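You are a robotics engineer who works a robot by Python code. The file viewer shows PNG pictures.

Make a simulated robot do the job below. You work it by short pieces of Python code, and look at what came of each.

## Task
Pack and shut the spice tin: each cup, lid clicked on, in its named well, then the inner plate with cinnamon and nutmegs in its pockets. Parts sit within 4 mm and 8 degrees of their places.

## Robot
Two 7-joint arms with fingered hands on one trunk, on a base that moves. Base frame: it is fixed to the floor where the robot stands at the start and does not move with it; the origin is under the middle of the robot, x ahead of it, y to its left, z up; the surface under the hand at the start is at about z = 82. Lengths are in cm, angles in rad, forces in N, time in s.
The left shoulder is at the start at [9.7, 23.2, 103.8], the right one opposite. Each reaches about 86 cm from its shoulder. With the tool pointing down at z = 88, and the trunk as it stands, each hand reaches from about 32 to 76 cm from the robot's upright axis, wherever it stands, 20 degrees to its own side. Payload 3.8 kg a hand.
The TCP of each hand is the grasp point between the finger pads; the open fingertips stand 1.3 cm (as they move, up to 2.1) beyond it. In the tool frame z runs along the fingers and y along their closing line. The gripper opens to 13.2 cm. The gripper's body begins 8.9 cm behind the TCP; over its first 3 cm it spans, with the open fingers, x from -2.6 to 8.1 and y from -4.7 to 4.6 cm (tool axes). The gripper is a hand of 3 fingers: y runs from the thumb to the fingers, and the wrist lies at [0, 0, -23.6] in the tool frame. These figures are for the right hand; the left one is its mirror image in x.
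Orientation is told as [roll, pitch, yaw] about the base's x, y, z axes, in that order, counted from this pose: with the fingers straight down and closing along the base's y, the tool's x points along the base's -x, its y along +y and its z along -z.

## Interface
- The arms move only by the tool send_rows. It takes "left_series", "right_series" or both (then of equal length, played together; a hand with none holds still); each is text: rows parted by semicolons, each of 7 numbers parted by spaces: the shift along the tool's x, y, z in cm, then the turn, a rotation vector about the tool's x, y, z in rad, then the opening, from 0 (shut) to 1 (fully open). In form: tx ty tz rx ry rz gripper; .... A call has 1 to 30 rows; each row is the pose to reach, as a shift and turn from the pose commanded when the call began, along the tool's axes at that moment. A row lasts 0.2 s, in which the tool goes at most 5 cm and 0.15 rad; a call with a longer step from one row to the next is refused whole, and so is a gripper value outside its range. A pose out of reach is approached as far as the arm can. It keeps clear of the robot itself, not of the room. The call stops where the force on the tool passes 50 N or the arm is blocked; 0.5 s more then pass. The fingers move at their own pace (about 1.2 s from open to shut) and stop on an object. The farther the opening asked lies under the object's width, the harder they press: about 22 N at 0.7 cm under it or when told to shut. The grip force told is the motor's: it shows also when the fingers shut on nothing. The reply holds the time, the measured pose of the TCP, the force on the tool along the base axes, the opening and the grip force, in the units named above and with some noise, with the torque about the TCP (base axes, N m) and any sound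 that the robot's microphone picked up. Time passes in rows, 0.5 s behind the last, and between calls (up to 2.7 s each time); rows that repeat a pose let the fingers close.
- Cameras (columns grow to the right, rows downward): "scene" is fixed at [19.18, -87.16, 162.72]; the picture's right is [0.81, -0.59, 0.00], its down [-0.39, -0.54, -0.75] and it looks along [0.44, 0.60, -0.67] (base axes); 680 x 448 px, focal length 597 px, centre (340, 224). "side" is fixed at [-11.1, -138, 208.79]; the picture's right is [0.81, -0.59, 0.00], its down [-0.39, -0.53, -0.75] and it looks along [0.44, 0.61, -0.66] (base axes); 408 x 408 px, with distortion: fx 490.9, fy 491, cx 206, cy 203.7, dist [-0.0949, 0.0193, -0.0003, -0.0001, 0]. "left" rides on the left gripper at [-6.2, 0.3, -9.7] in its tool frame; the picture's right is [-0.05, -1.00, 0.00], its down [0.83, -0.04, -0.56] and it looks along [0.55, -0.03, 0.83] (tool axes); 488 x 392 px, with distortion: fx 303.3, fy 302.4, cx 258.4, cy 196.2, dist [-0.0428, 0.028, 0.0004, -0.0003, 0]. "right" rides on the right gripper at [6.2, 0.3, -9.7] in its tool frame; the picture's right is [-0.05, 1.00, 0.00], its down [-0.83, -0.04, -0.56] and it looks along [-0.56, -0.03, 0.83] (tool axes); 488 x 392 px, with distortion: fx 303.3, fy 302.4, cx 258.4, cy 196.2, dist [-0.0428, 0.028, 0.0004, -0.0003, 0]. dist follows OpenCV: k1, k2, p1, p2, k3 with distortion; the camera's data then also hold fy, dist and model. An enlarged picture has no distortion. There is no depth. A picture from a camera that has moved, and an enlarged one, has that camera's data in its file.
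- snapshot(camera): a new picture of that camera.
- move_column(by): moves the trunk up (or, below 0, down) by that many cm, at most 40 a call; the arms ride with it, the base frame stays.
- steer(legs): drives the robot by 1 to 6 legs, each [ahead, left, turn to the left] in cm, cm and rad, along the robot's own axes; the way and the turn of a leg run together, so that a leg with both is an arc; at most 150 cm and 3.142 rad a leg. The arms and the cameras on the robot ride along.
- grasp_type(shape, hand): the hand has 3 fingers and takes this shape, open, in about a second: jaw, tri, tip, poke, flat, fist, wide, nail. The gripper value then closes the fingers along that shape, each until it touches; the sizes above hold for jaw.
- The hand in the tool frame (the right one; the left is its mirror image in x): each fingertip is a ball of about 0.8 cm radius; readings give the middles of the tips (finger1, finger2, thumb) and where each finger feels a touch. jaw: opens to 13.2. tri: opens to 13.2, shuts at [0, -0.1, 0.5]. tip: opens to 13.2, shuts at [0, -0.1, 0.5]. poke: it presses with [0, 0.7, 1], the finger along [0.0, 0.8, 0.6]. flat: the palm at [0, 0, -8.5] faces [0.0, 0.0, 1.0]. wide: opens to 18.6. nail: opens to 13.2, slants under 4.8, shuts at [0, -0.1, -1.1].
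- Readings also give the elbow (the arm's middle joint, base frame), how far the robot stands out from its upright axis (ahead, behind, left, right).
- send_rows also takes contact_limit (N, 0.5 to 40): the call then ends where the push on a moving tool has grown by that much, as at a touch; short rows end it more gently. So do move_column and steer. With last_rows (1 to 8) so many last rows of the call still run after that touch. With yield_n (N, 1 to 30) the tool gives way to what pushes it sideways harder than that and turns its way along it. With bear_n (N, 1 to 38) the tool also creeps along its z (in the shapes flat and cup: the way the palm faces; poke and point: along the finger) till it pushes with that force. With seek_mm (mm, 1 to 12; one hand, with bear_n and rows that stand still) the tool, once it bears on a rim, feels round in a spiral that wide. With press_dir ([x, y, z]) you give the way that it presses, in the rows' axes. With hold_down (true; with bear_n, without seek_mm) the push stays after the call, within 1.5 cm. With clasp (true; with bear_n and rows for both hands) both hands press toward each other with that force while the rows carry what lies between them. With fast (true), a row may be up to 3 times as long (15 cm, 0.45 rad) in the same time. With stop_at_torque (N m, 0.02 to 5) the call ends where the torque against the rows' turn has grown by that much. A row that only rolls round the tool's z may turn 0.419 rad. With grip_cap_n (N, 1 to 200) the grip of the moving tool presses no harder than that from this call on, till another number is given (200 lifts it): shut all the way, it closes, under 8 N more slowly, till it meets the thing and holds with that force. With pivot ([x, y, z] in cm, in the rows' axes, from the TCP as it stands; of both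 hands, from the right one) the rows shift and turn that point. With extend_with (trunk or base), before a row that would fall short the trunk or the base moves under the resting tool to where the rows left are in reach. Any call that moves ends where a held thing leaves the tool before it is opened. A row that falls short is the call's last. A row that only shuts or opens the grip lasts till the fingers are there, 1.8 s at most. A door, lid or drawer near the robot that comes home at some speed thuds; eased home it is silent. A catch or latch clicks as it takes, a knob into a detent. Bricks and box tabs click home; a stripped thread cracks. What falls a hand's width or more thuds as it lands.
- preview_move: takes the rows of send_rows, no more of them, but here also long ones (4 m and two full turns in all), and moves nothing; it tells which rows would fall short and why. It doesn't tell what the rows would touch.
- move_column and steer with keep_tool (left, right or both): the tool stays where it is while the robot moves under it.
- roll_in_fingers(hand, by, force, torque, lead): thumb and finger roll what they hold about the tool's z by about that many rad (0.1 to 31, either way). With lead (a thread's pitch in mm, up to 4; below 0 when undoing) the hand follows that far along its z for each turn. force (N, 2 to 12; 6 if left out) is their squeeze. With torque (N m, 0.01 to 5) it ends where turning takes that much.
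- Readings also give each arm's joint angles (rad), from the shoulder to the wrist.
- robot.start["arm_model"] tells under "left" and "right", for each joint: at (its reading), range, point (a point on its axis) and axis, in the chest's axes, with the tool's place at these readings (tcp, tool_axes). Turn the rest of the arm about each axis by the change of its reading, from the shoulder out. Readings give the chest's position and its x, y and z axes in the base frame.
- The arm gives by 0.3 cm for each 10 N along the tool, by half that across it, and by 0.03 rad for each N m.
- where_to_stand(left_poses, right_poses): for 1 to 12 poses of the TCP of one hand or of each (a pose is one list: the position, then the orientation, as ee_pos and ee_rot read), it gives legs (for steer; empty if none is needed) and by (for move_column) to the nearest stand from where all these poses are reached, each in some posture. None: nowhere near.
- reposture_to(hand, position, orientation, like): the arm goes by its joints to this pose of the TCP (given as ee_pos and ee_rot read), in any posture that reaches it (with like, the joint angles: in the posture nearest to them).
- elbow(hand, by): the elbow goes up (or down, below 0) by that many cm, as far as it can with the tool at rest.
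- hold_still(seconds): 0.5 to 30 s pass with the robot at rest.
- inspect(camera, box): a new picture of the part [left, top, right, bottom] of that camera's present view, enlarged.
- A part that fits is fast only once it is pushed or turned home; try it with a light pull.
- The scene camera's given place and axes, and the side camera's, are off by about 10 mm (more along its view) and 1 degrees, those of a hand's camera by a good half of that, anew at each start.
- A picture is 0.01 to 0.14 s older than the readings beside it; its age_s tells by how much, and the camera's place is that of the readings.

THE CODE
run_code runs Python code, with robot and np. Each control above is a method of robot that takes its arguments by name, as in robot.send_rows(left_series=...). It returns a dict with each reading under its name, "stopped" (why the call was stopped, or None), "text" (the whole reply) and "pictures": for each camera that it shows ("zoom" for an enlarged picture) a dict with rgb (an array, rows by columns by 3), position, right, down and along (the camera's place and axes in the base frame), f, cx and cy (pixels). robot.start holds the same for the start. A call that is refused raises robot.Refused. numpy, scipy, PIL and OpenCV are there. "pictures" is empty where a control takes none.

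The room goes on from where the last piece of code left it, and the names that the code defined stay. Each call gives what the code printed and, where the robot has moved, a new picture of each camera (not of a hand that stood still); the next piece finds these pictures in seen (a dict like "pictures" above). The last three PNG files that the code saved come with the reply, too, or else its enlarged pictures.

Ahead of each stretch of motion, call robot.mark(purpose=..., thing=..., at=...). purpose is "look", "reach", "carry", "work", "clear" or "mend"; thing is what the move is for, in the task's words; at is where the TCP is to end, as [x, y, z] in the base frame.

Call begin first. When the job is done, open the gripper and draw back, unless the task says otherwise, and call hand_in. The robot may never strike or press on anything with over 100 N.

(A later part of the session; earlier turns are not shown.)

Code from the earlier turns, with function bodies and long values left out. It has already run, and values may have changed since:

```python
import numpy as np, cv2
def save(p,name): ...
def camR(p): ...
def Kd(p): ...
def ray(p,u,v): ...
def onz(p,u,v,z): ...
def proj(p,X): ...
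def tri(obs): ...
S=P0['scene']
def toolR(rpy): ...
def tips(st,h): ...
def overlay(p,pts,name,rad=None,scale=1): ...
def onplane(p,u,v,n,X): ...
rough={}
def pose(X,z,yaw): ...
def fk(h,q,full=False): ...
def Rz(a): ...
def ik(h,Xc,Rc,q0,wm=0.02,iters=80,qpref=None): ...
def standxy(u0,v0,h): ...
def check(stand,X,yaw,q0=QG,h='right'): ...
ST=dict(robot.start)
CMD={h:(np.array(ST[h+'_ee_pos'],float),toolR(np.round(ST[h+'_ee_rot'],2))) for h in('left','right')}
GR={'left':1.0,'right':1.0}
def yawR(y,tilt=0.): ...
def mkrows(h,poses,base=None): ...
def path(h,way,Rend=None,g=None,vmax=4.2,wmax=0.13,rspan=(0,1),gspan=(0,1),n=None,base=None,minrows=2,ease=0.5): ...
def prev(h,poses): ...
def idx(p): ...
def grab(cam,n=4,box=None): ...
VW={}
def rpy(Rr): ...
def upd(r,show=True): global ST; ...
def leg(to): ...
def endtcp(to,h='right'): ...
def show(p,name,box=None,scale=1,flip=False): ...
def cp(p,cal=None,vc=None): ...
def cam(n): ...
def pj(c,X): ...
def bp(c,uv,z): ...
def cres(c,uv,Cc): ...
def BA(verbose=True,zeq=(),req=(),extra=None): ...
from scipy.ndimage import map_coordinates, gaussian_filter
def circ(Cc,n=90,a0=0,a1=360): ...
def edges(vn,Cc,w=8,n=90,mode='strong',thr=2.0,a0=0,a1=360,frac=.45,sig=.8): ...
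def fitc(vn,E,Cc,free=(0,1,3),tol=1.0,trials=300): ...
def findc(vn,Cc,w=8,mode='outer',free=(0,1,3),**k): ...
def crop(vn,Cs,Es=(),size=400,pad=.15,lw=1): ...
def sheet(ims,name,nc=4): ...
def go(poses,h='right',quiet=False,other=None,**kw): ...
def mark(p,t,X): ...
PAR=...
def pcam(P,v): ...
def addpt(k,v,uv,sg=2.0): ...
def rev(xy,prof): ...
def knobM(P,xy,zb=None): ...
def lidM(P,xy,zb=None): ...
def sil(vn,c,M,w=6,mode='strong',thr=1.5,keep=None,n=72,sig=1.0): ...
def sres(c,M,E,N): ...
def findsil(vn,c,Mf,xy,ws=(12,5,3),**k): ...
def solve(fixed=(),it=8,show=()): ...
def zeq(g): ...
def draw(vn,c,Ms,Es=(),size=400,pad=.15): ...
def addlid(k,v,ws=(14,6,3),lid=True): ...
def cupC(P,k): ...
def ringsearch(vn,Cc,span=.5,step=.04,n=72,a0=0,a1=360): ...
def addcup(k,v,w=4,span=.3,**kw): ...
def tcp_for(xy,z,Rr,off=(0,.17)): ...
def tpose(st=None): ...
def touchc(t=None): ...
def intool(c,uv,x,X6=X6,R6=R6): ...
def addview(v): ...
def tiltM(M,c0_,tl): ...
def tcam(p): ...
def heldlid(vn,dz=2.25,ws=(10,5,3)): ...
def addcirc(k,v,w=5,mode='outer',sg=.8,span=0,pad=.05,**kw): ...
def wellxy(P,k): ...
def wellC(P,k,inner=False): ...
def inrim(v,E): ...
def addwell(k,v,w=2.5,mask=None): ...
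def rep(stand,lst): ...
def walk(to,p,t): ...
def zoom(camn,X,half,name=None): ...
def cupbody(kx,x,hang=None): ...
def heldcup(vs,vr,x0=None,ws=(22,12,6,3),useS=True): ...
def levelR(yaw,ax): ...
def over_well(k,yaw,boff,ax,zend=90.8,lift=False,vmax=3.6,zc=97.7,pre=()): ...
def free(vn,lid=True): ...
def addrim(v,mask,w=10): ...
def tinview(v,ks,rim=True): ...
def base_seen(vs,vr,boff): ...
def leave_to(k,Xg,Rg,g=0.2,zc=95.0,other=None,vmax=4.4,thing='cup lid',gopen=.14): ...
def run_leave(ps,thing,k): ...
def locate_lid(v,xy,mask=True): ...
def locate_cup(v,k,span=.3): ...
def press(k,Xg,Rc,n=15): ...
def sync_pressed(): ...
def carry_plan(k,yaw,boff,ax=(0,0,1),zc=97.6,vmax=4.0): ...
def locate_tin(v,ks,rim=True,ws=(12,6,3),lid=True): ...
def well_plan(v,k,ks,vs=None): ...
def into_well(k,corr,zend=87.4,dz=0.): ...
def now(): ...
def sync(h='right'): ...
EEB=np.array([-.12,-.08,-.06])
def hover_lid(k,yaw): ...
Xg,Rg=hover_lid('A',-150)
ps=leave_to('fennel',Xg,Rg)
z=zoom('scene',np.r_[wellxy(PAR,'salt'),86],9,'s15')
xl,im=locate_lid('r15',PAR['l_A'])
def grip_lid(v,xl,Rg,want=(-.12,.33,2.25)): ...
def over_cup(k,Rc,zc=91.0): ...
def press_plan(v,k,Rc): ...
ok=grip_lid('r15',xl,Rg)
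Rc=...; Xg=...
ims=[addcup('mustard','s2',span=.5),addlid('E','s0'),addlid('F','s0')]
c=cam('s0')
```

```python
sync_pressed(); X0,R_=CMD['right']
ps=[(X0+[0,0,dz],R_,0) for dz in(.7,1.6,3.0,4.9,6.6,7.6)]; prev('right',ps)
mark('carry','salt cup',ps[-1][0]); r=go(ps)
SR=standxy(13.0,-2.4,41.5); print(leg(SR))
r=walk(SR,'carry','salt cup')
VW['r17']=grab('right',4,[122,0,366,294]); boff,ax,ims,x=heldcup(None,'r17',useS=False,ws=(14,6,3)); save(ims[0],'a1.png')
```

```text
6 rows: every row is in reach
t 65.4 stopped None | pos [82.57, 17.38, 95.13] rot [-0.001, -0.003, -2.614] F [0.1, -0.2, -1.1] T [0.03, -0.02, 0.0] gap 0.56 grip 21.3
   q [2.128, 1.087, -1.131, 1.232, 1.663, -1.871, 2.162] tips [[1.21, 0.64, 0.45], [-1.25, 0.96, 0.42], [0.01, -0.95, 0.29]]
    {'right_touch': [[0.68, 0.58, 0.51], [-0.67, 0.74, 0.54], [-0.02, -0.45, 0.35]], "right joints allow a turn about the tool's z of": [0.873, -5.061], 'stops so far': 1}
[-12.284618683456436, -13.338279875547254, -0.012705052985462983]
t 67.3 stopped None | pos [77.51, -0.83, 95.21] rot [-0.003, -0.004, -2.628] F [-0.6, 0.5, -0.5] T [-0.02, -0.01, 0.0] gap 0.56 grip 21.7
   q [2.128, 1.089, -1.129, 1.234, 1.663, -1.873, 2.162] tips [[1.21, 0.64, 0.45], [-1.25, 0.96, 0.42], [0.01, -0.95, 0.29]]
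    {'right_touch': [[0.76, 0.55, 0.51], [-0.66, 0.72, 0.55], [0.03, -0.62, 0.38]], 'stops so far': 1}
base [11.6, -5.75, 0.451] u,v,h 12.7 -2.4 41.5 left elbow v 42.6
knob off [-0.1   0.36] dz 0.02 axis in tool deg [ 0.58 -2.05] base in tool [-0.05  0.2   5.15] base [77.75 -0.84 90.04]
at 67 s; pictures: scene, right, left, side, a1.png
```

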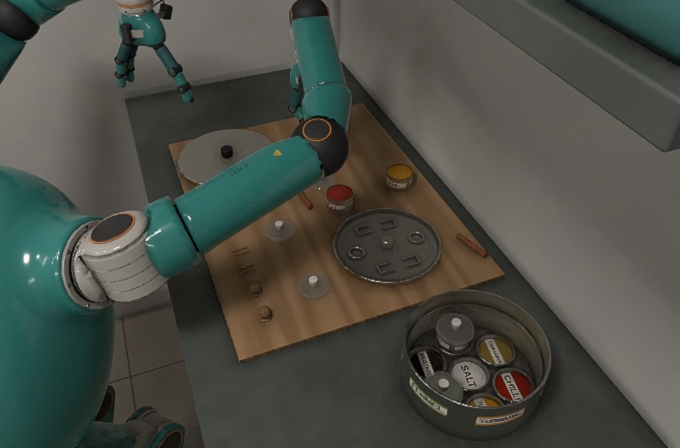

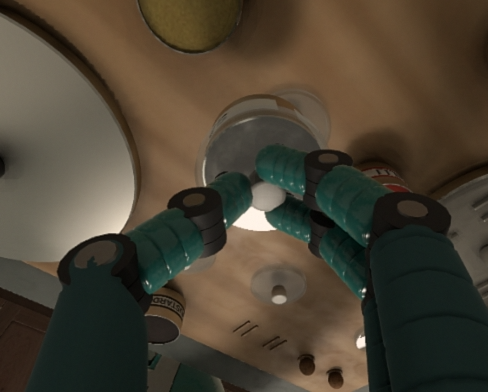

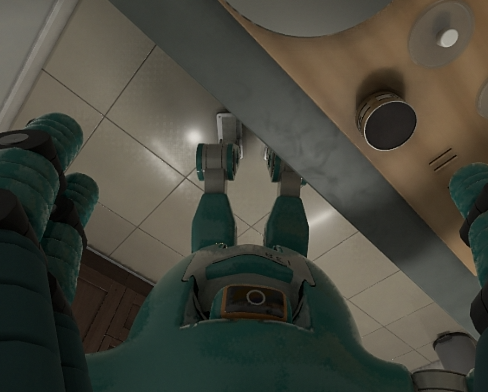

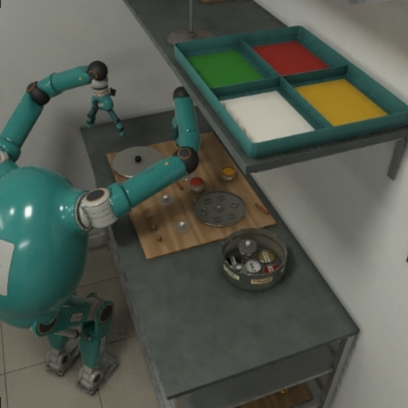

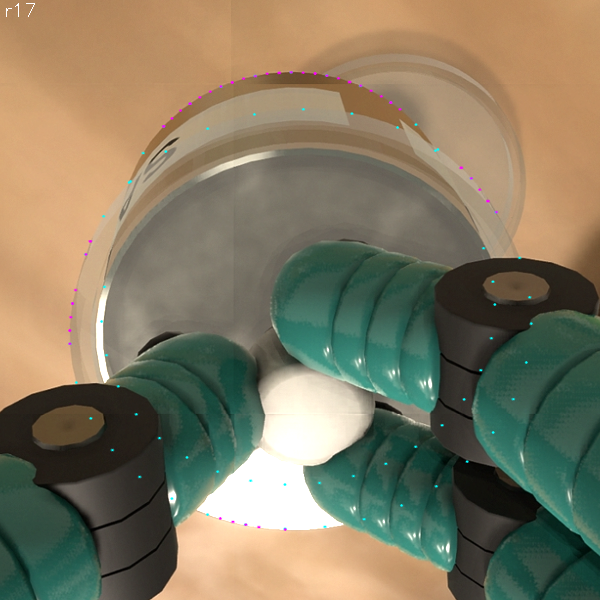

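```python
sync(); sync('left'); X0,R_=CMD['right']; Rw=levelR(-150,ax); tc=PAR['o_tinrim'][:2]
Xg=np.r_[tc,90.9]+EEB; Xg[:2]-=(Rw@boff)[:2]; d=(X0-Xg)[:2]; D_=np.linalg.norm(d); d/=D_
ps=path('right',[np.r_[Xg[:2]+d*16,97.6],np.r_[Xg[:2]+d*2.2,97.6],np.r_[Xg[:2],95.3],Xg],Rw,vmax=4.0,ease=.7)
XL,RL=CMD['left']; hb=ST['robot x, y, heading'][2]; pl=path('left',[XL+Rz(hb)@[-7,22,0]],n=len(ps),ease=1.0)
r=robot.preview_move(right_series=mkrows('right',ps),left_series=mkrows('left',pl)); print(len(ps),r['text'])
if 'short' not in r['text']:
    mark('carry','salt cup',Xg); r=go(ps,other=pl); print(Xg,r['left_ee_pos'],r['left_elbow'])
    VW['r18']=grab('right',4); corr,ax,P=well_plan('r18','salt',['salt','coriander','chilli']); show(VW['r18'],'a2.png',scale=.5)
```

```text
22 every row is in reach
left fingertips at the last pose, as now bent (base frame): [[33.4, 37.0, 107.0], [31.2, 35.9, 107.0], [38.8, 23.0, 107.1]]
right fingertips at the last pose, as now bent (base frame): [[68.1, -56.9, 90.3], [66.2, -58.3, 90.3], [66.2, -56.0, 90.4]]
t 72.2 stopped None | pos [66.7, -56.8, 90.74] rot [0.038, -0.009, -2.619] F [0.0, 0.6, -0.3] T [0.01, 0.02, 0.0] gap 0.51 grip 21.9
   q [1.915, 2.356, -1.536, 1.45, 1.862, -1.569, 1.026] tips [[1.21, 0.64, 0.45], [-1.25, 0.96, 0.42], [0.01, -0.95, 0.29]]
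    {'right_touch': [[0.72, 0.49, 0.64], [-0.69, 0.7, 0.42], [0.04, -0.51, 0.36]], "left joints allow a turn about the tool's z of": [2.618, -3.316], "right joints allow a turn about the tool's z of": [1.92, -4.014], 'stops so far': 1}
[ 66.63 -56.89  90.84] [35.51, 29.85, 107.45] [15.93, 48.09, 117.73]
tin offset in view [ 0.01 -0.11  0.02] -0.02 n 193 rms 0.52
knob off [0.02 0.38] dz 0.09 axis in tool deg [-0.62 -1.5 ] base in tool [-0.03  0.24  5.08] base [ 66.97 -57.19  85.75]
corr [-0.1 -0.1]
at 72 s; pictures: scene, right, left, side, a1.png, a2.png
```

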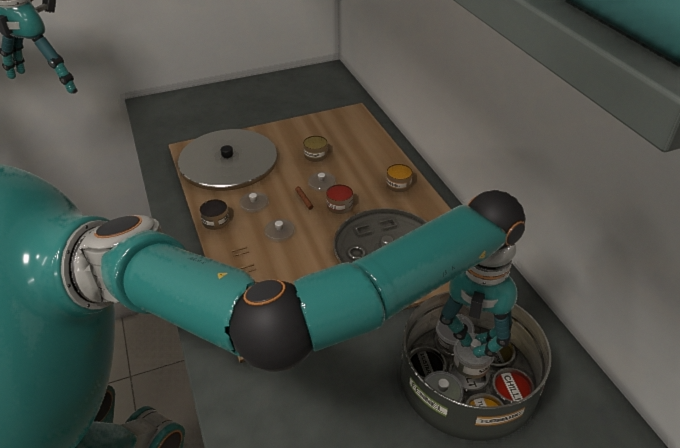

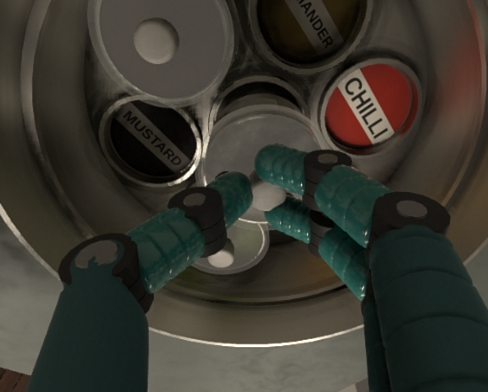

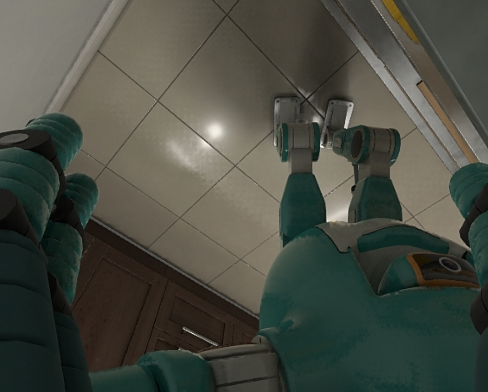

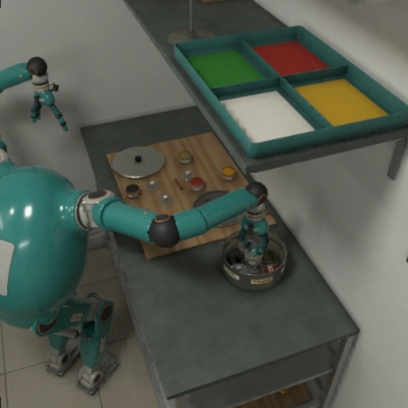

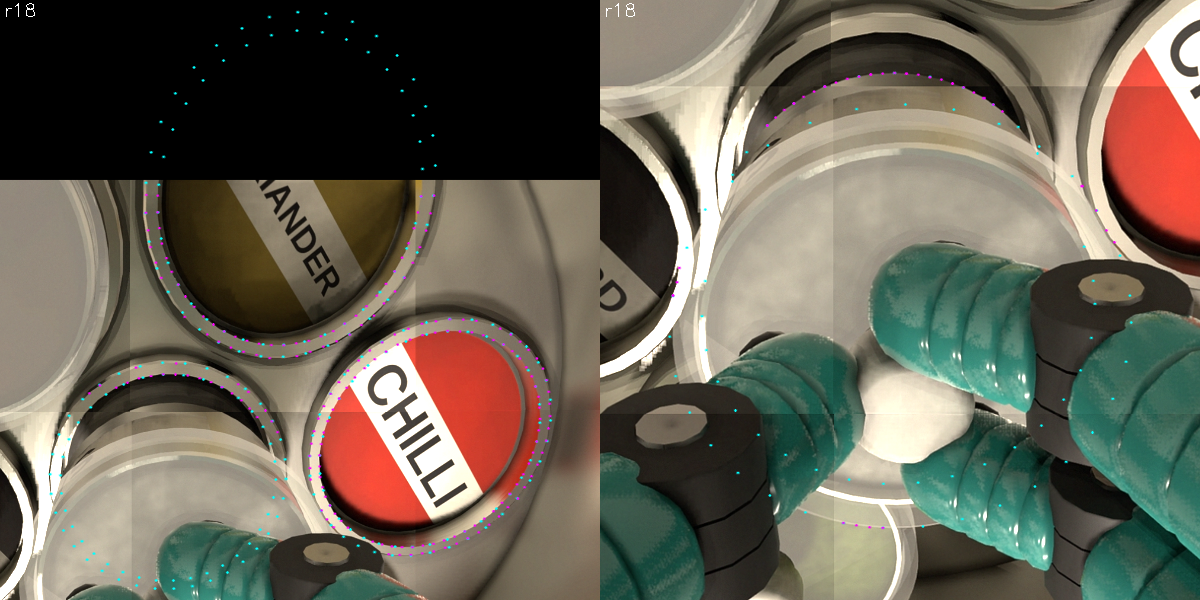

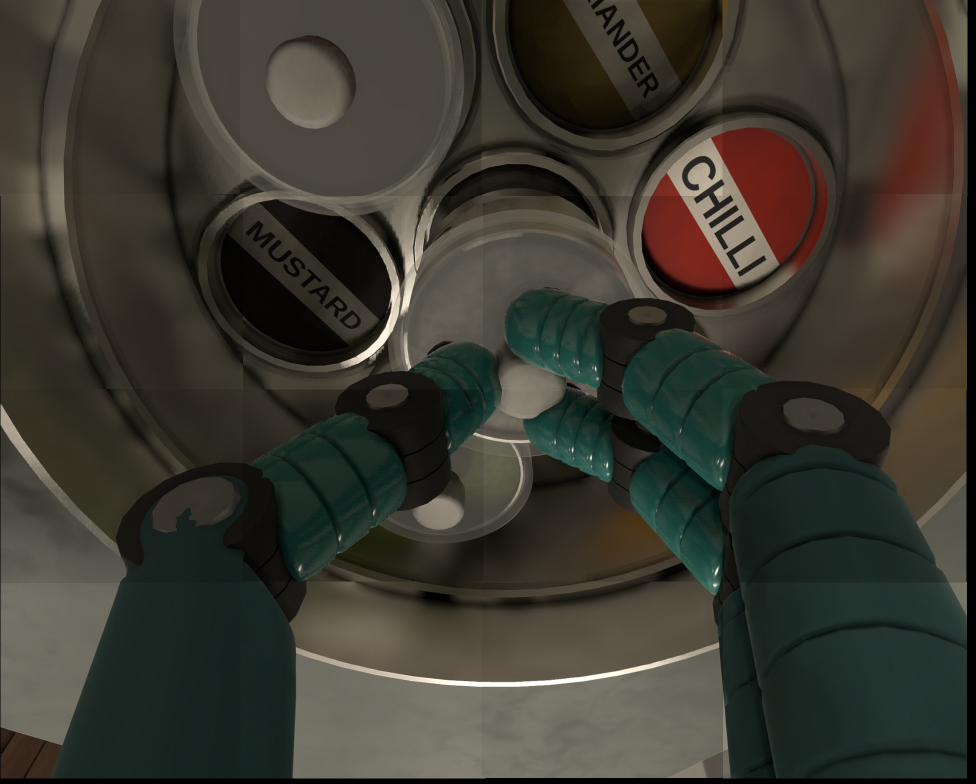

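```python
r=into_well('salt',corr+[0,-.01])
z=zoom('scene',np.r_[wellxy(PAR,'salt'),86],7); show(z,'a2.png',scale=1.3)
```

```text
t 74.8 stopped stopped in row 9 (right hand): the force on the tool changed by as much as was asked; the commanded pose now lies on the row's line, as far along as the tool got | pos [66.62, -57.21, 87.6] rot [0.038, -0.009, -2.619] F [0.8, -0.9, 1.6] T [0.0, -0.03, -0.02] gap 0.5 grip 21.8
   q [1.929, 2.36, -1.625, 1.478, 1.866, -1.485, 1.028] tips [[1.21, 0.64, 0.45], [-1.25, 0.96, 0.42], [0.01, -0.95, 0.29]]
    {'right_touch': [[0.68, 0.49, 0.45], [-0.65, 0.72, 0.52], [0.04, -0.51, 0.46]], "right joints allow a turn about the tool's z of": [1.92, -4.014], 'stops so far': 1, 'stopped in row 9 (right hand)': "the force on the tool changed by as much as was asked; the commanded pose now lies on the row's line, as far along as the tool got"}
[ 66.62 -57.21  87.6 ]
at 75 s; pictures: scene, right, side, a2.png
```

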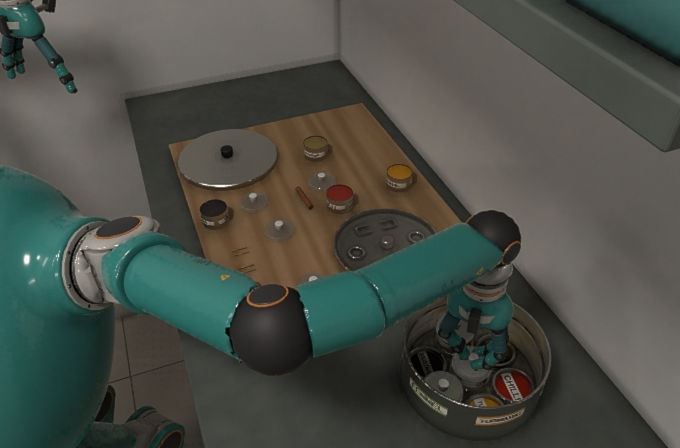

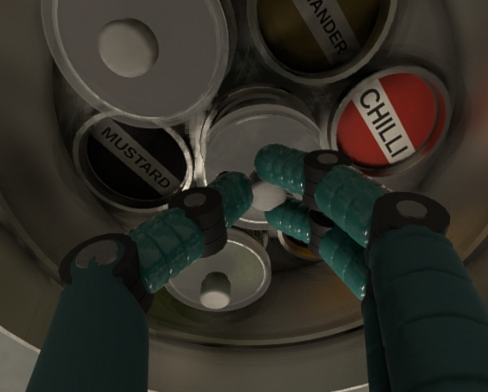

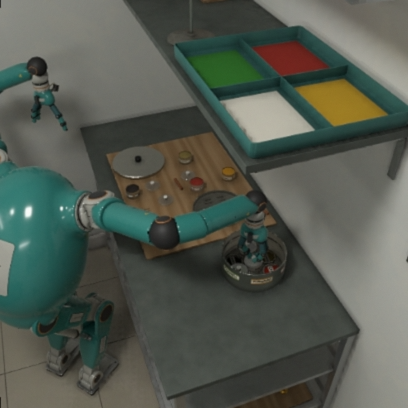

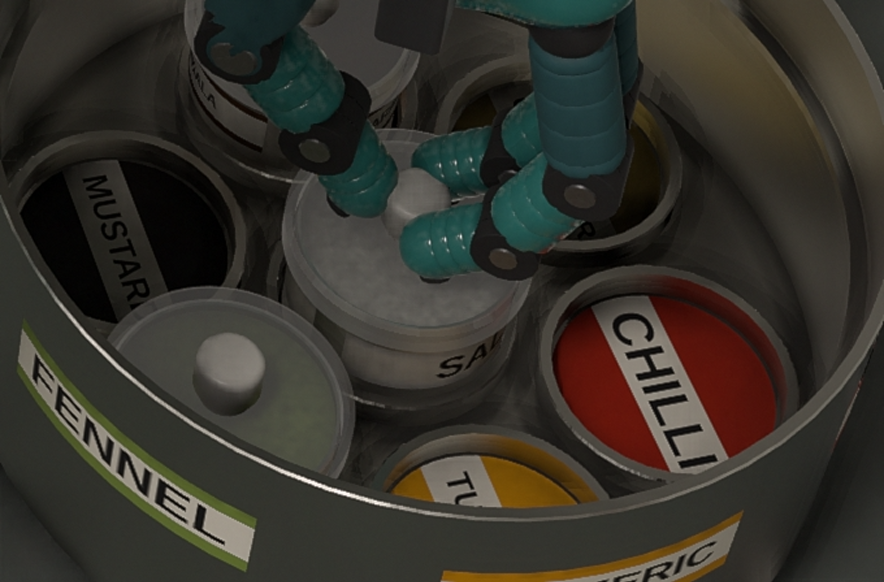

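```python
EEB=np.array([-.08,-.05,-.05])
Xg,Rg=hover_lid('G',-120)
ps=leave_to('salt',Xg,Rg); print(np.array([p[0] for p in ps]))
r=run_leave(ps,'cup lid','salt'); print(Xg)
VW['r19']=grab('right',3,[0,0,488,260])
xl,im=locate_lid('r19',PAR['l_G']); save(im,'a1.png'); print(PAR['l_G'])
```

```text
14 rows: every row is in reach
[[ 66.62 -57.21  87.6 ]
 [ 66.62 -57.21  88.4 ]
 [ 66.62 -57.21  90.  ]
 [ 66.62 -57.21  92.2 ]
 [ 66.21 -55.82  94.35]
 [ 65.54 -53.57  95.08]
 [ 64.56 -50.26  95.21]
 [ 63.36 -46.23  95.28]
 [ 62.15 -42.13  95.3 ]
 [ 60.99 -38.22  94.65]
 [ 59.9  -34.56  93.26]
 [ 58.98 -31.46  91.74]
 [ 58.29 -29.11  90.06]
 [ 57.8  -27.46  88.45]]
t 79.3 stopped None | pos [57.68, -27.09, 88.63] rot [0.001, -0.001, -2.096] F [-0.8, -0.1, -0.3] T [0.03, 0.01, -0.03] gap 2.49 grip 0.2
   q [1.955, 2.232, -1.272, 2.365, 1.941, -1.508, 1.576] tips [[1.16, 2.11, 0.62], [-1.16, 2.04, 0.59], [0.0, -2.22, 0.39]]
    {"right joints allow a turn about the tool's z of": [1.396, -4.538], 'stops so far': 1}
[ 57.8  -27.46  88.45]
lid at [ 58.16 -27.65  83.25] in tool [-0.38  0.5   5.53] 38 65
[ 58.03 -27.55]
at 79 s; pictures: scene, right, side, a1.png
```

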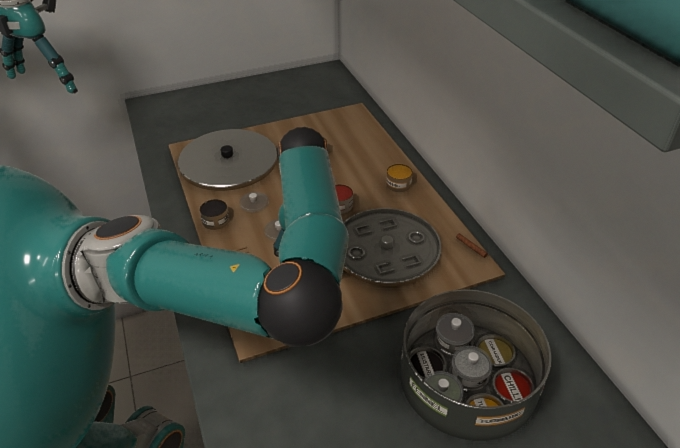

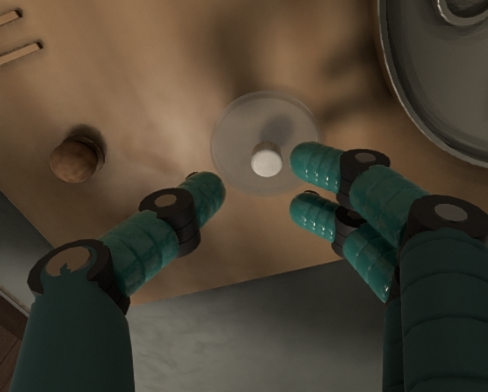

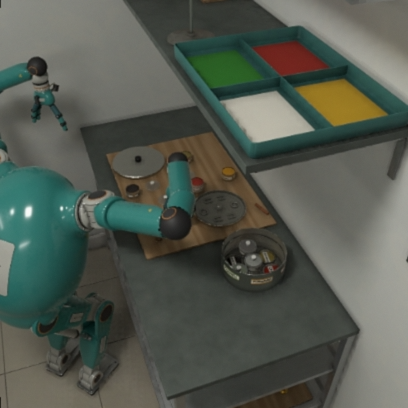

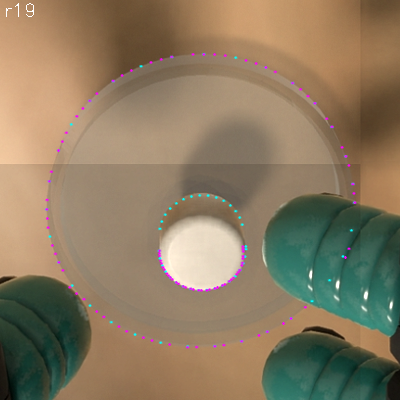

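```python
def now():
    Xc,Rc_=tcam(robot.snapshot(camera='right')['pictures']['right']); Xe,Re=tpose(); return (Xc+Xe)/2,Re
def sync(h='right'): CMD[h]=now() if h=='right' else (np.array(ST[h+'_ee_pos'],float),toolR(ST[h+'_ee_rot']))
EEB=np.array([-.03,-.02,0.])
def press_plan(v,k,Rc):
    off,x,im=heldlid(v); cxy,im2=locate_cup(v,k,.42); X,Rt=tcam(VW[v]); rel=Rt.T@(cxy-X); X0,R_=now()
    Xg=X0+R_@rel-Rc@off; print('shift',Xg-X0); sheet([cv2.resize(im,(600,600)),im2],'a1.png',2); return Xg
ok=grip_lid('r19',xl,Rg); print(ok)
if ok:
    Rc=yawR(-112); r=over_cup('turmeric',Rc); VW['r20']=grab('right',4,[122,0,366,294]); Xg=press_plan('r20','turmeric',Rc)
```

```text
t 81.6 stopped None | pos [57.7, -27.5, 85.37] rot [-0.001, 0.001, -2.096] F [0.1, 0.7, 0.0] T [0.02, 0.01, -0.02] gap 0.52 grip 21.9
   q [1.892, 2.239, -1.344, 2.393, 1.864, -1.398, 1.567] tips [[1.15, 0.87, 0.52], [-1.25, 1.05, 0.59], [0.02, -0.96, 0.36]]
    {'left_mean force': [0.04, 0.0, -0.1], 'right_mean force': [0.2, 0.06, -0.19], 'right_touch': [[0.6, 0.6, 0.48], [-0.7, 0.79, 0.48], [-0.03, -0.37, 0.42]], "right joints allow a turn about the tool's z of": [1.396, -4.538], 'stops so far': 1}
[ 57.82 -27.4   85.43]
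True
17 rows: every row is in reach
t 85.5 stopped None | pos [89.23, -14.05, 90.44] rot [-0.003, -0.003, -1.947] F [0.2, -0.3, -0.5] T [-0.02, 0.01, 0.01] gap 0.54 grip 22.1
   q [2.091, 1.112, -1.255, 0.693, 1.588, -1.766, 0.887] tips [[1.15, 0.87, 0.52], [-1.22, 1.12, 0.45], [0.02, -0.96, 0.36]]
    {'right_touch': [[0.69, 0.55, 0.51], [-0.64, 0.83, 0.5], [-0.01, -0.43, 0.39]], "right joints allow a turn about the tool's z of": [2.094, -3.84], 'stops so far': 1}
[ 89.44 -14.14  90.5 ]
touch centre [ 89.62 -14.2 ] fit [ 89.67 -14.24] tilt deg [0.38 2.3 ] dz 0.07 skirt centre [ 89.6  -14.23  88.19] in tool [-0.08  0.34  2.18]
cup turmeric [ 89.79 -14.51  86.79] vs map [ 0.01 -0.04  0.03] contrast 1.77
shift [ 0.17 -0.28 -1.4 ]
at 85 s; pictures: scene, right, side, a1.png
```

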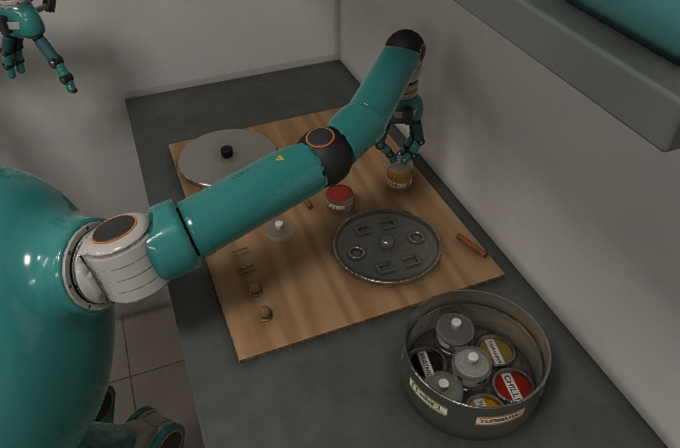

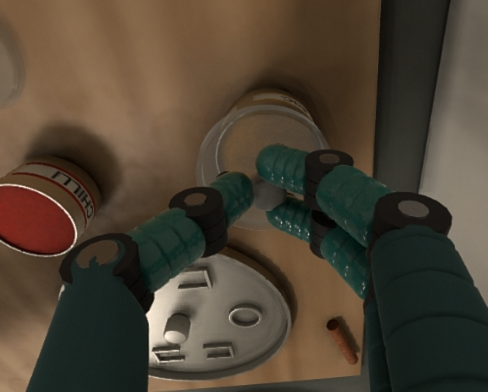

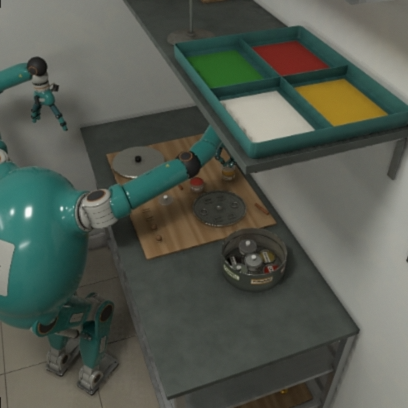

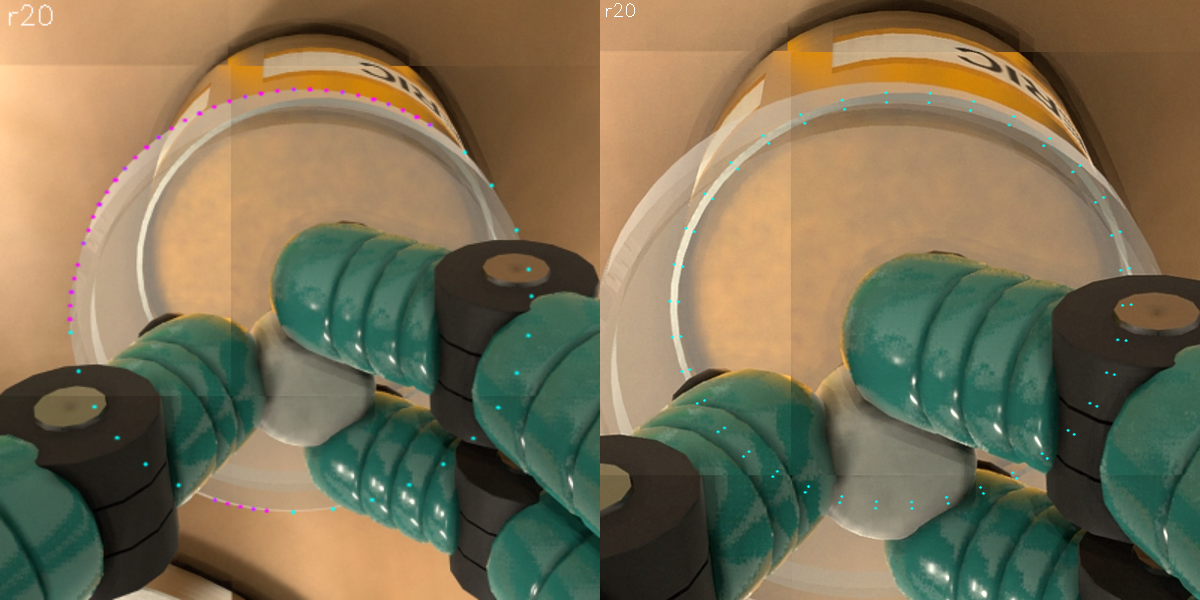

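```python
AX0=np.array([np.radians(.6),np.radians(-2.3),1.])
def carry(k,yaw,vn,ks):
    ps,Xg,Rw,ok=carry_plan(k,yaw,np.array([-.07,touchc()[1]-.1,5.15]),AX0)
    if not ok: return None
    mark('carry',k+' cup',Xg); r=go(ps); print(Xg,now()[0])
    VW[vn]=grab('right',4); show(VW[vn],'a3.png',scale=.5); return well_plan(vn,k,ks)
r,Xp=press('turmeric',Xg,Rc)
if r.get('heard')=='snap':
    corr,ax,P=carry('turmeric',-110,'r21',['turmeric','chilli'])
```

```text
t 87.0 stopped None | pos [89.37, -14.31, 88.21] rot [0.004, 0.009, -1.958] F [-2.9, -2.4, 14.4] T [-0.06, 0.0, 0.01] gap 0.62 grip 21.2
   q [2.035, 1.134, -1.234, 0.744, 1.592, -1.716, 0.913] tips [[1.23, 0.72, 0.42], [-1.2, 1.03, 0.37], [0.02, -0.96, 0.36]]
    {'left_mean force': [-0.02, 0.1, -0.03], 'right_mean force': [-0.89, -0.61, 6.43], 'right_touch': [[0.69, 0.55, 0.53], [-0.74, 0.86, 0.46], [-0.11, -0.61, 0.44]], "right joints allow a turn about the tool's z of": [2.094, -3.84], 'heard': 'snap', 'stops so far': 1}
[ 89.41 -14.22  88.26]
27 rows: every row is in reach
t 92.9 stopped None | pos [63.85, -63.2, 91.19] rot [0.036, -0.017, -1.919] F [0.2, 0.8, -1.2] T [0.0, 0.0, 0.04] gap 0.52 grip 22.5
   q [2.04, 2.419, -1.613, 1.309, 1.798, -1.623, 0.136] tips [[1.21, 0.62, 0.57], [-1.2, 1.03, 0.37], [0.02, -0.96, 0.36]]
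    {'right_touch': [[0.68, 0.65, 0.54], [-0.75, 0.74, 0.35], [0.07, -0.41, 0.42]], "right joints allow a turn about the tool's z of": [2.967, -3.142], 'stops so far': 1}
[ 63.73 -62.99  90.9 ] [ 63.83 -63.11  91.21]
tin offset in view [-0.08 -0.02  0.01] 0.0 n 144 rms 0.35
knob off [-0.12  0.45] dz 0.05 axis in tool deg [ 0.11 -1.96] base in tool [-0.1   0.28  5.12] base [ 64.17 -63.36  86.12]
corr [-0.27  0.02]
at 93 s; pictures: scene, right, side, a2.png, a3.png, a1.png
```

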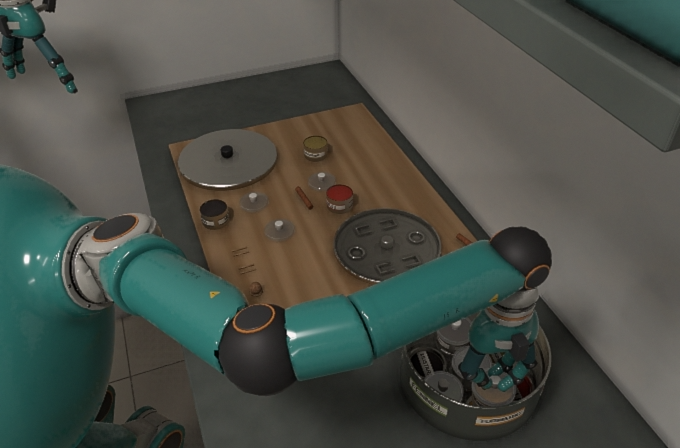

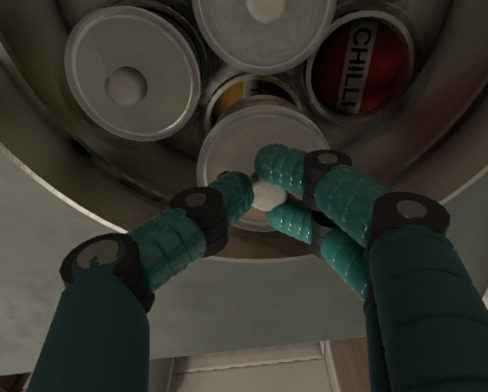

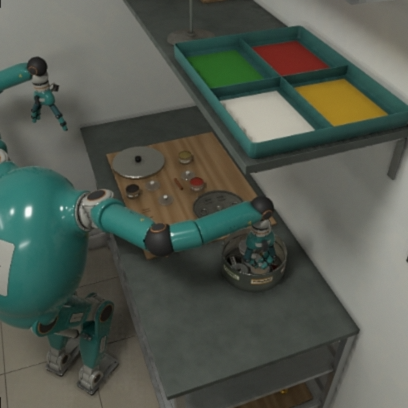

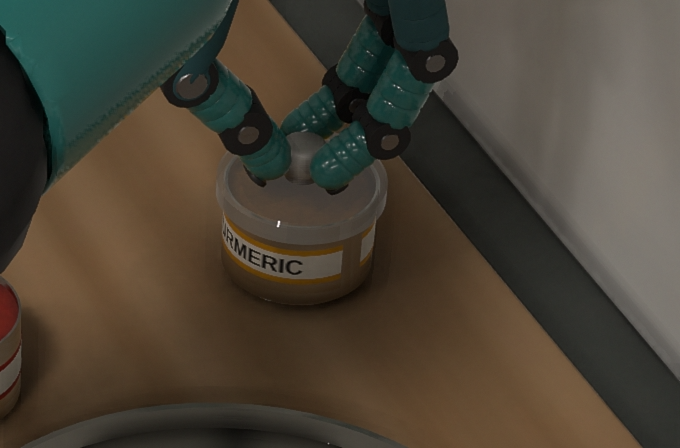

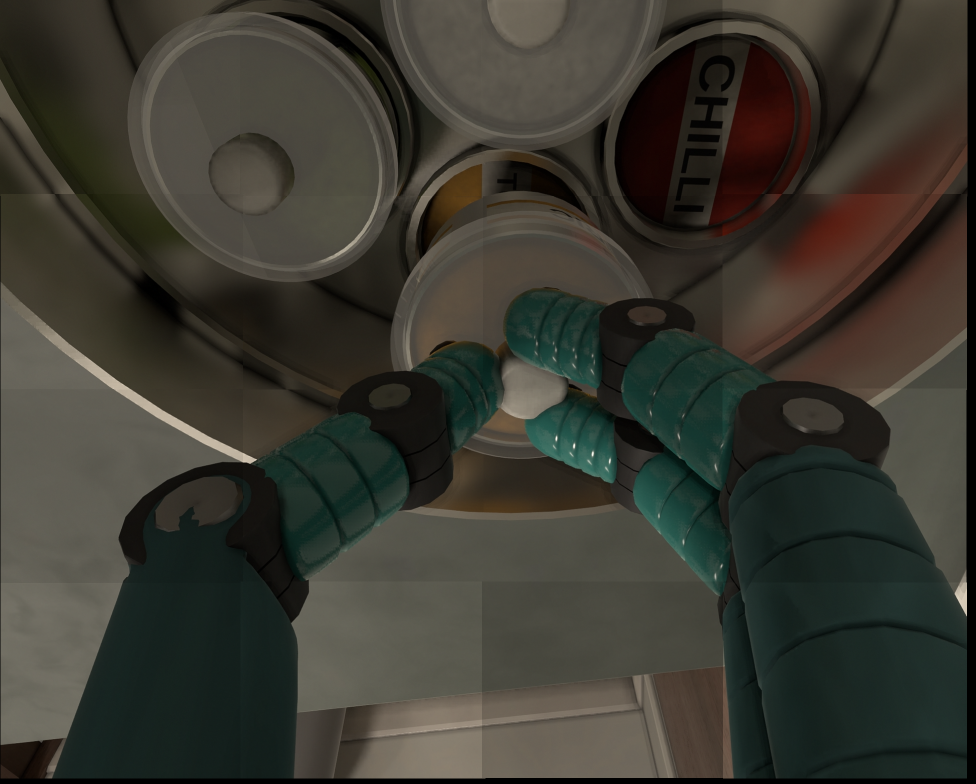

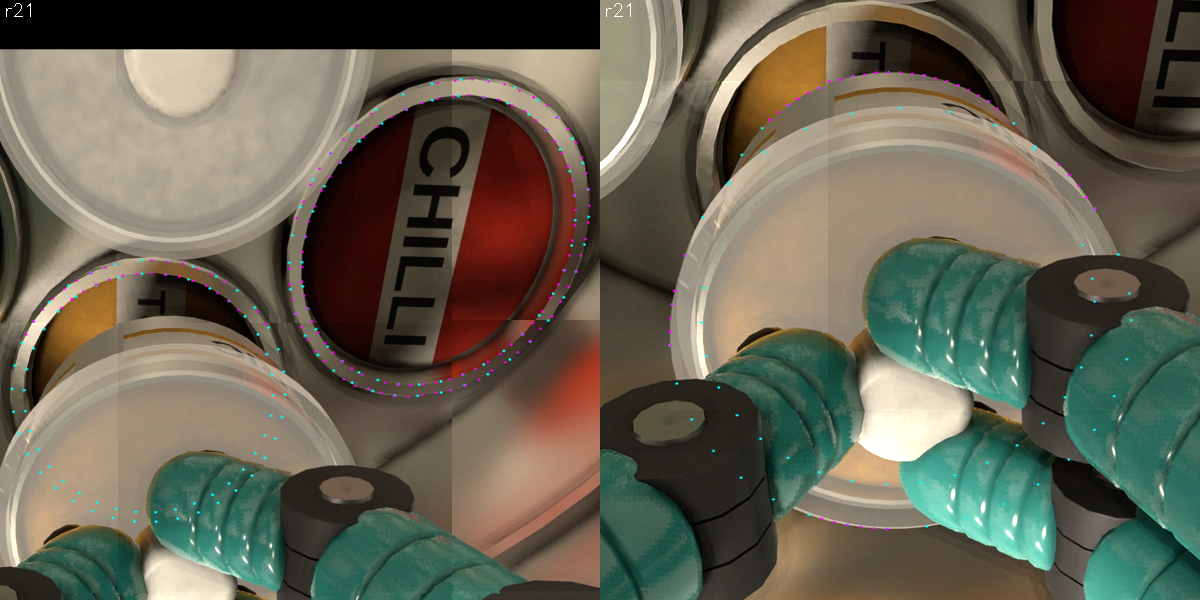

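```python
def seated(r):
    z=now()[0][2]; ok=r['stopped'] is not None and 87.35<z<88.0; print('seated',ok,round(z,2)); return ok
r=into_well('turmeric',corr)
if seated(r):
    Xg,Rg=hover_lid('F',-85); ps=leave_to('turmeric',Xg,Rg)
    r=run_leave(ps,'cup lid','turmeric'); print(Xg)
    VW['r22']=grab('right',3,[0,0,488,260])
    xl,im=locate_lid('r22',PAR['l_F']); save(im,'a1.png'); print(PAR['l_F'])
z=zoom('scene',np.r_[wellxy(PAR,'salt'),86],9,'s22'); show(z,'a2.png',scale=1.3)
```

```text
t 95.5 stopped stopped in row 9 (right hand): the force on the tool changed by as much as was asked; the commanded pose now lies on the row's line, as far along as the tool got | pos [63.6, -63.14, 87.64] rot [0.036, -0.017, -1.919] F [-0.2, -1.0, 0.3] T [0.0, -0.04, -0.01] gap 0.53 grip 22.0
   q [2.056, 2.433, -1.721, 1.356, 1.812, -1.524, 0.148] tips [[1.21, 0.62, 0.57], [-1.2, 1.03, 0.37], [0.0, -0.96, 0.36]]
    {'right_touch': [[0.63, 0.54, 0.5], [-0.68, 0.83, 0.42], [0.02, -0.41, 0.4]], "right joints allow a turn about the tool's z of": [2.967, -3.142], 'stops so far': 1, 'stopped in row 9 (right hand)': "the force on the tool changed by as much as was asked; the commanded pose now lies on the row's line, as far along as the tool got"}
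[ 63.63 -63.04  87.81]
seated True 87.81
20 rows: every row is in reach
t 101.3 stopped None | pos [60.85, -11.23, 88.39] rot [0.006, -0.003, -1.487] F [-1.1, -0.3, -0.5] T [0.02, 0.01, -0.02] gap 2.66 grip 0.1
   q [1.957, 1.614, -1.152, 2.204, 1.843, -1.599, 1.435] tips [[1.2, 2.17, 0.53], [-1.21, 2.07, 0.52], [0.0, -2.28, 0.43]]
    {"right joints allow a turn about the tool's z of": [1.571, -4.363], 'stops so far': 1}
[ 61.04 -11.26  88.5 ]
lid at [ 61.34 -11.32  83.09] in tool [-0.22  0.35  5.29] 37 68
[ 61.28 -11.28]
at 101 s; pictures: scene, right, side, a1.png, a2.png
```

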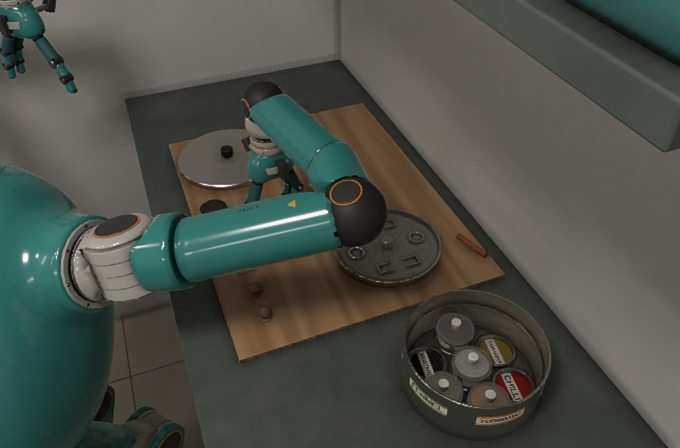

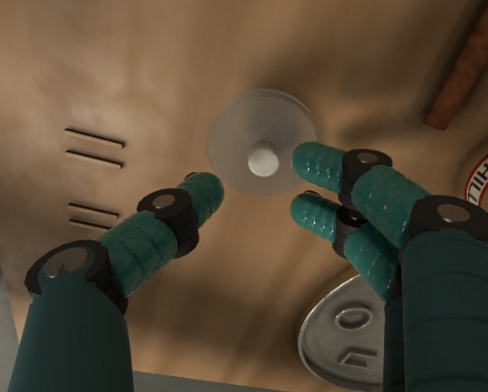

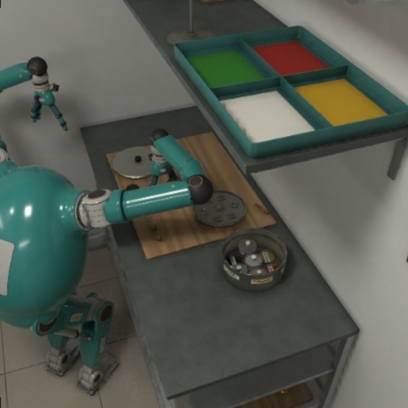

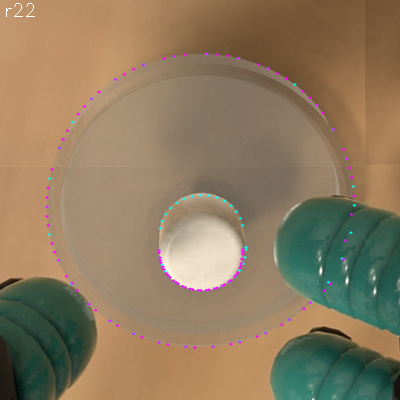

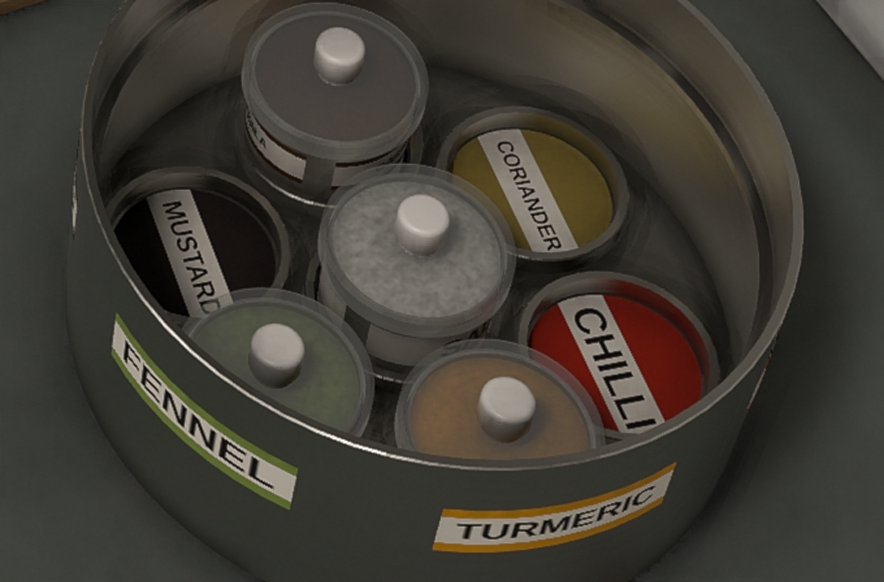

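```python
ok=grip_lid('r22',xl,Rg); print(ok)
if ok:
    Rc=yawR(-70); r=over_cup('chilli',Rc); VW['r23']=grab('right',4,[122,0,366,294]); Xg=press_plan('r23','chilli',Rc)
```

```text
t 103.6 stopped None | pos [61.08, -11.43, 85.39] rot [0.001, 0.008, -1.479] F [0.0, -0.8, 0.5] T [0.01, -0.03, -0.01] gap 0.63 grip 22.0
   q [1.888, 1.616, -1.176, 2.218, 1.784, -1.529, 1.419] tips [[1.22, 0.76, 0.35], [-1.2, 1.15, 0.5], [0.07, -0.96, 0.22]]
    {'left_mean force': [-0.01, 0.32, 0.02], 'right_mean force': [-0.01, 0.07, 0.56], 'right_touch': [[0.62, 0.61, 0.49], [-0.62, 0.77, 0.54], [-0.02, -0.37, 0.31]], "right joints allow a turn about the tool's z of": [1.571, -4.363], 'stops so far': 1}
[ 60.96 -11.29  85.35]
True
8 rows: every row is in reach
t 105.7 stopped None | pos [74.91, -12.54, 90.59] rot [-0.01, -0.002, -1.225] F [-1.0, 1.0, -0.4] T [-0.05, 0.01, -0.03] gap 0.64 grip 22.0
   q [1.984, 1.475, -1.182, 1.625, 1.77, -1.724, 0.74] tips [[1.19, 0.75, 0.42], [-1.21, 1.12, 0.44], [0.07, -0.96, 0.22]]
    {'right_touch': [[0.64, 0.59, 0.39], [-0.71, 0.81, 0.51], [0.04, -0.35, 0.42]], "right joints allow a turn about the tool's z of": [2.269, -3.665], 'stops so far': 1}
[ 74.94 -12.4   90.5 ]
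touch centre [ 75.42 -12.31] fit [ 75.44 -12.3 ] tilt deg [-1.28  2.81] dz 0.05 skirt centre [ 75.36 -12.34  88.13] in tool [-0.1   0.34  2.19]
cup chilli [ 75.32 -11.96  86.77] vs map [-0.07  0.43  0.01] contrast 1.92
shift [-0.05  0.37 -1.37]
at 106 s; pictures: scene, right, side, a1.png
```

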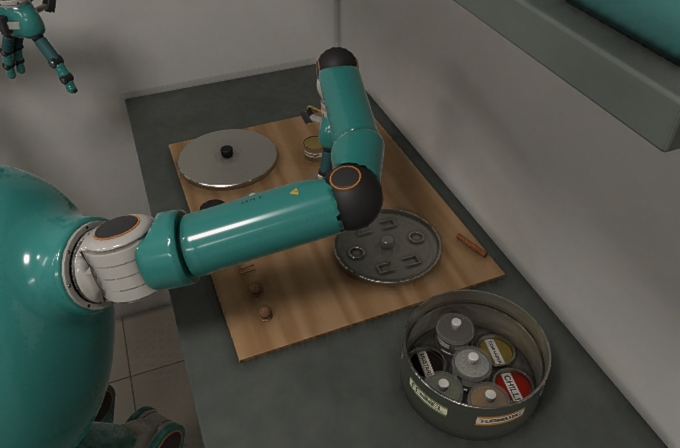

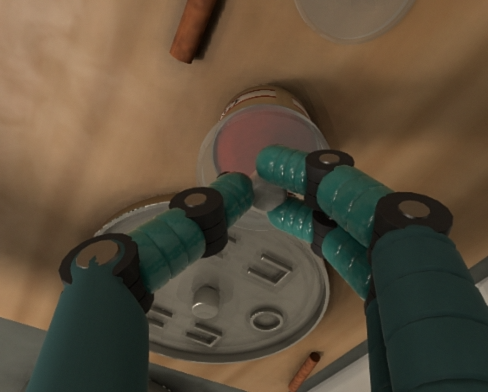

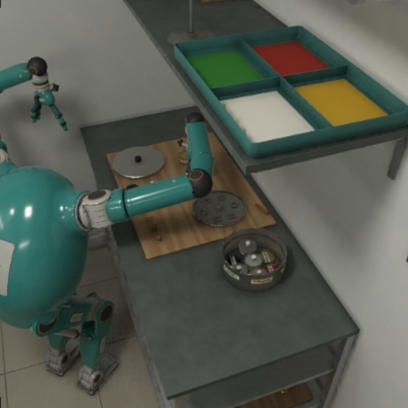

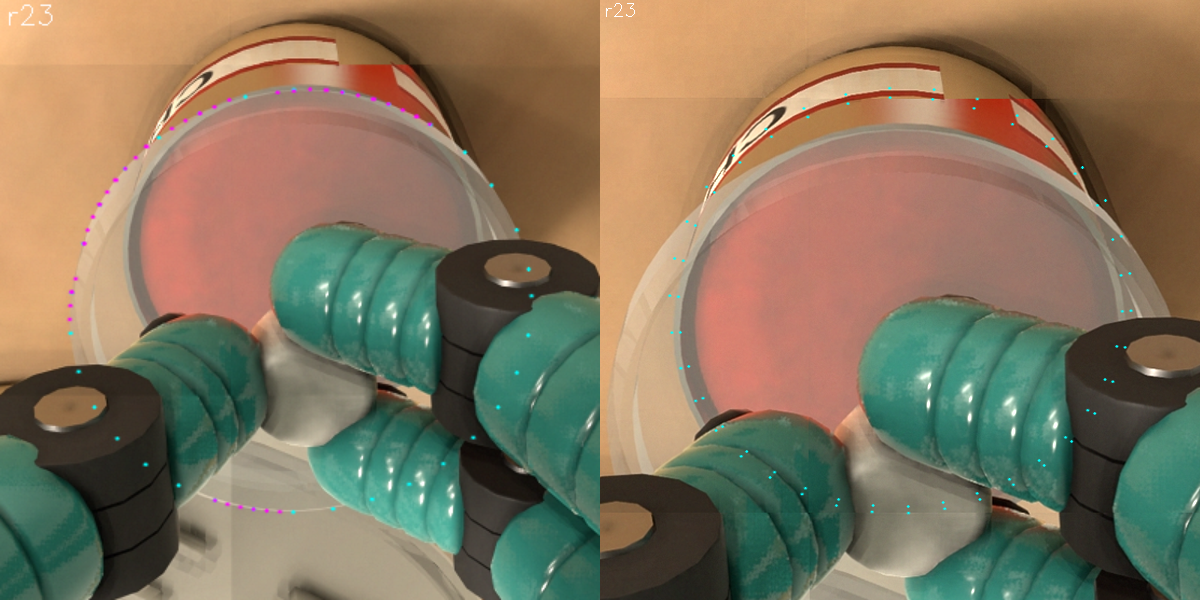

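```python
def locate_cup(v,k,span=.36):
    from scipy.optimize import minimize
    p=VW[v]; c=cp(p); Cc=cupC(PAR,k); m=free(v,False); X,Rt=tcam(p)
    if 'sm' not in p: p['sm']=gaussian_filter(p['rgb'].astype(np.float32),(.8,.8,0))
    im=p['sm']; ok=m(pj(c,circ(Cc,120))); ok&=np.roll(ok,3)&np.roll(ok,-3)
    dirs=circ(np.r_[0,0,0,1.],120); okb=(dirs@Rt[:,0])>.72
    def samp(D_,o): A=pj(c,circ(D_,120))[o].astype(np.float32); return cv2.remap(im,A[None,:,0],A[None,:,1],cv2.INTER_LINEAR)[0]
    def score(x):
        D_=Cc+[x[0],x[1],x[2],0]; s=0
        for r0 in(0,-.1):
            s+=np.tanh(np.linalg.norm(samp(D_+[0,0,0,r0+.025],ok)-samp(D_+[0,0,0,r0-.025],ok),axis=1)/12).sum()
        Db=D_-[0,0,PAR['cup'][1]-.04,.02]
        s+=1.5*np.tanh(np.linalg.norm(samp(Db+[0,0,0,.04],okb)-samp(Db-[0,0,0,.04],okb),axis=1)/12).sum()
        return s
    g=np.arange(-span,span+1e-6,.02); S_=np.array([[score((a,b,0)) for b in g] for a in g]); i,j=np.unravel_index(S_.argmax(),S_.shape)
    o=minimize(lambda x:-score(x)+(x[2]/.05)**2*1,[g[i],g[j],0.],method='Nelder-Mead',options=dict(initial_simplex=np.array([g[i],g[j],0.])+np.vstack([np.zeros(3),np.eye(3)*.03])))
    C2=Cc+np.r_[o.x,0]; print('cup',k,C2[:3],'vs map',o.x,'contrast',round(S_.max()/np.median(S_),2))
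    return C2[:3],crop(v,[C2,C2-[0,0,0,.1],C2-[0,0,PAR['cup'][1]-.04,.02]],size=600,lw=2,pad=.05)
for v,k in(('r20','turmeric'),('r16','salt'),('r12','fennel')): locate_cup(v,k)
Xg=press_plan('r23','chilli',Rc)
```

```text
cup turmeric [ 89.79 -14.53  86.76] vs map [ 0.02 -0.06  0.  ] contrast 1.65
cup salt [82.78 17.1  86.74] vs map [ 0.06 -0.1  -0.01] contrast 1.66
cup fennel [ 83.58 -10.16  86.75] vs map [-0.01 -0.14  0.  ] contrast 1.71
touch centre [ 75.42 -12.31] fit [ 75.44 -12.3 ] tilt deg [-1.28  2.81] dz 0.05 skirt centre [ 75.36 -12.34  88.13] in tool [-0.1   0.34  2.19]
cup chilli [ 75.42 -12.31  86.75] vs map [ 0.03  0.07 -0.  ] contrast 1.64
shift [ 0.05  0.01 -1.39]
at 106 s; pictures: a1.png
```

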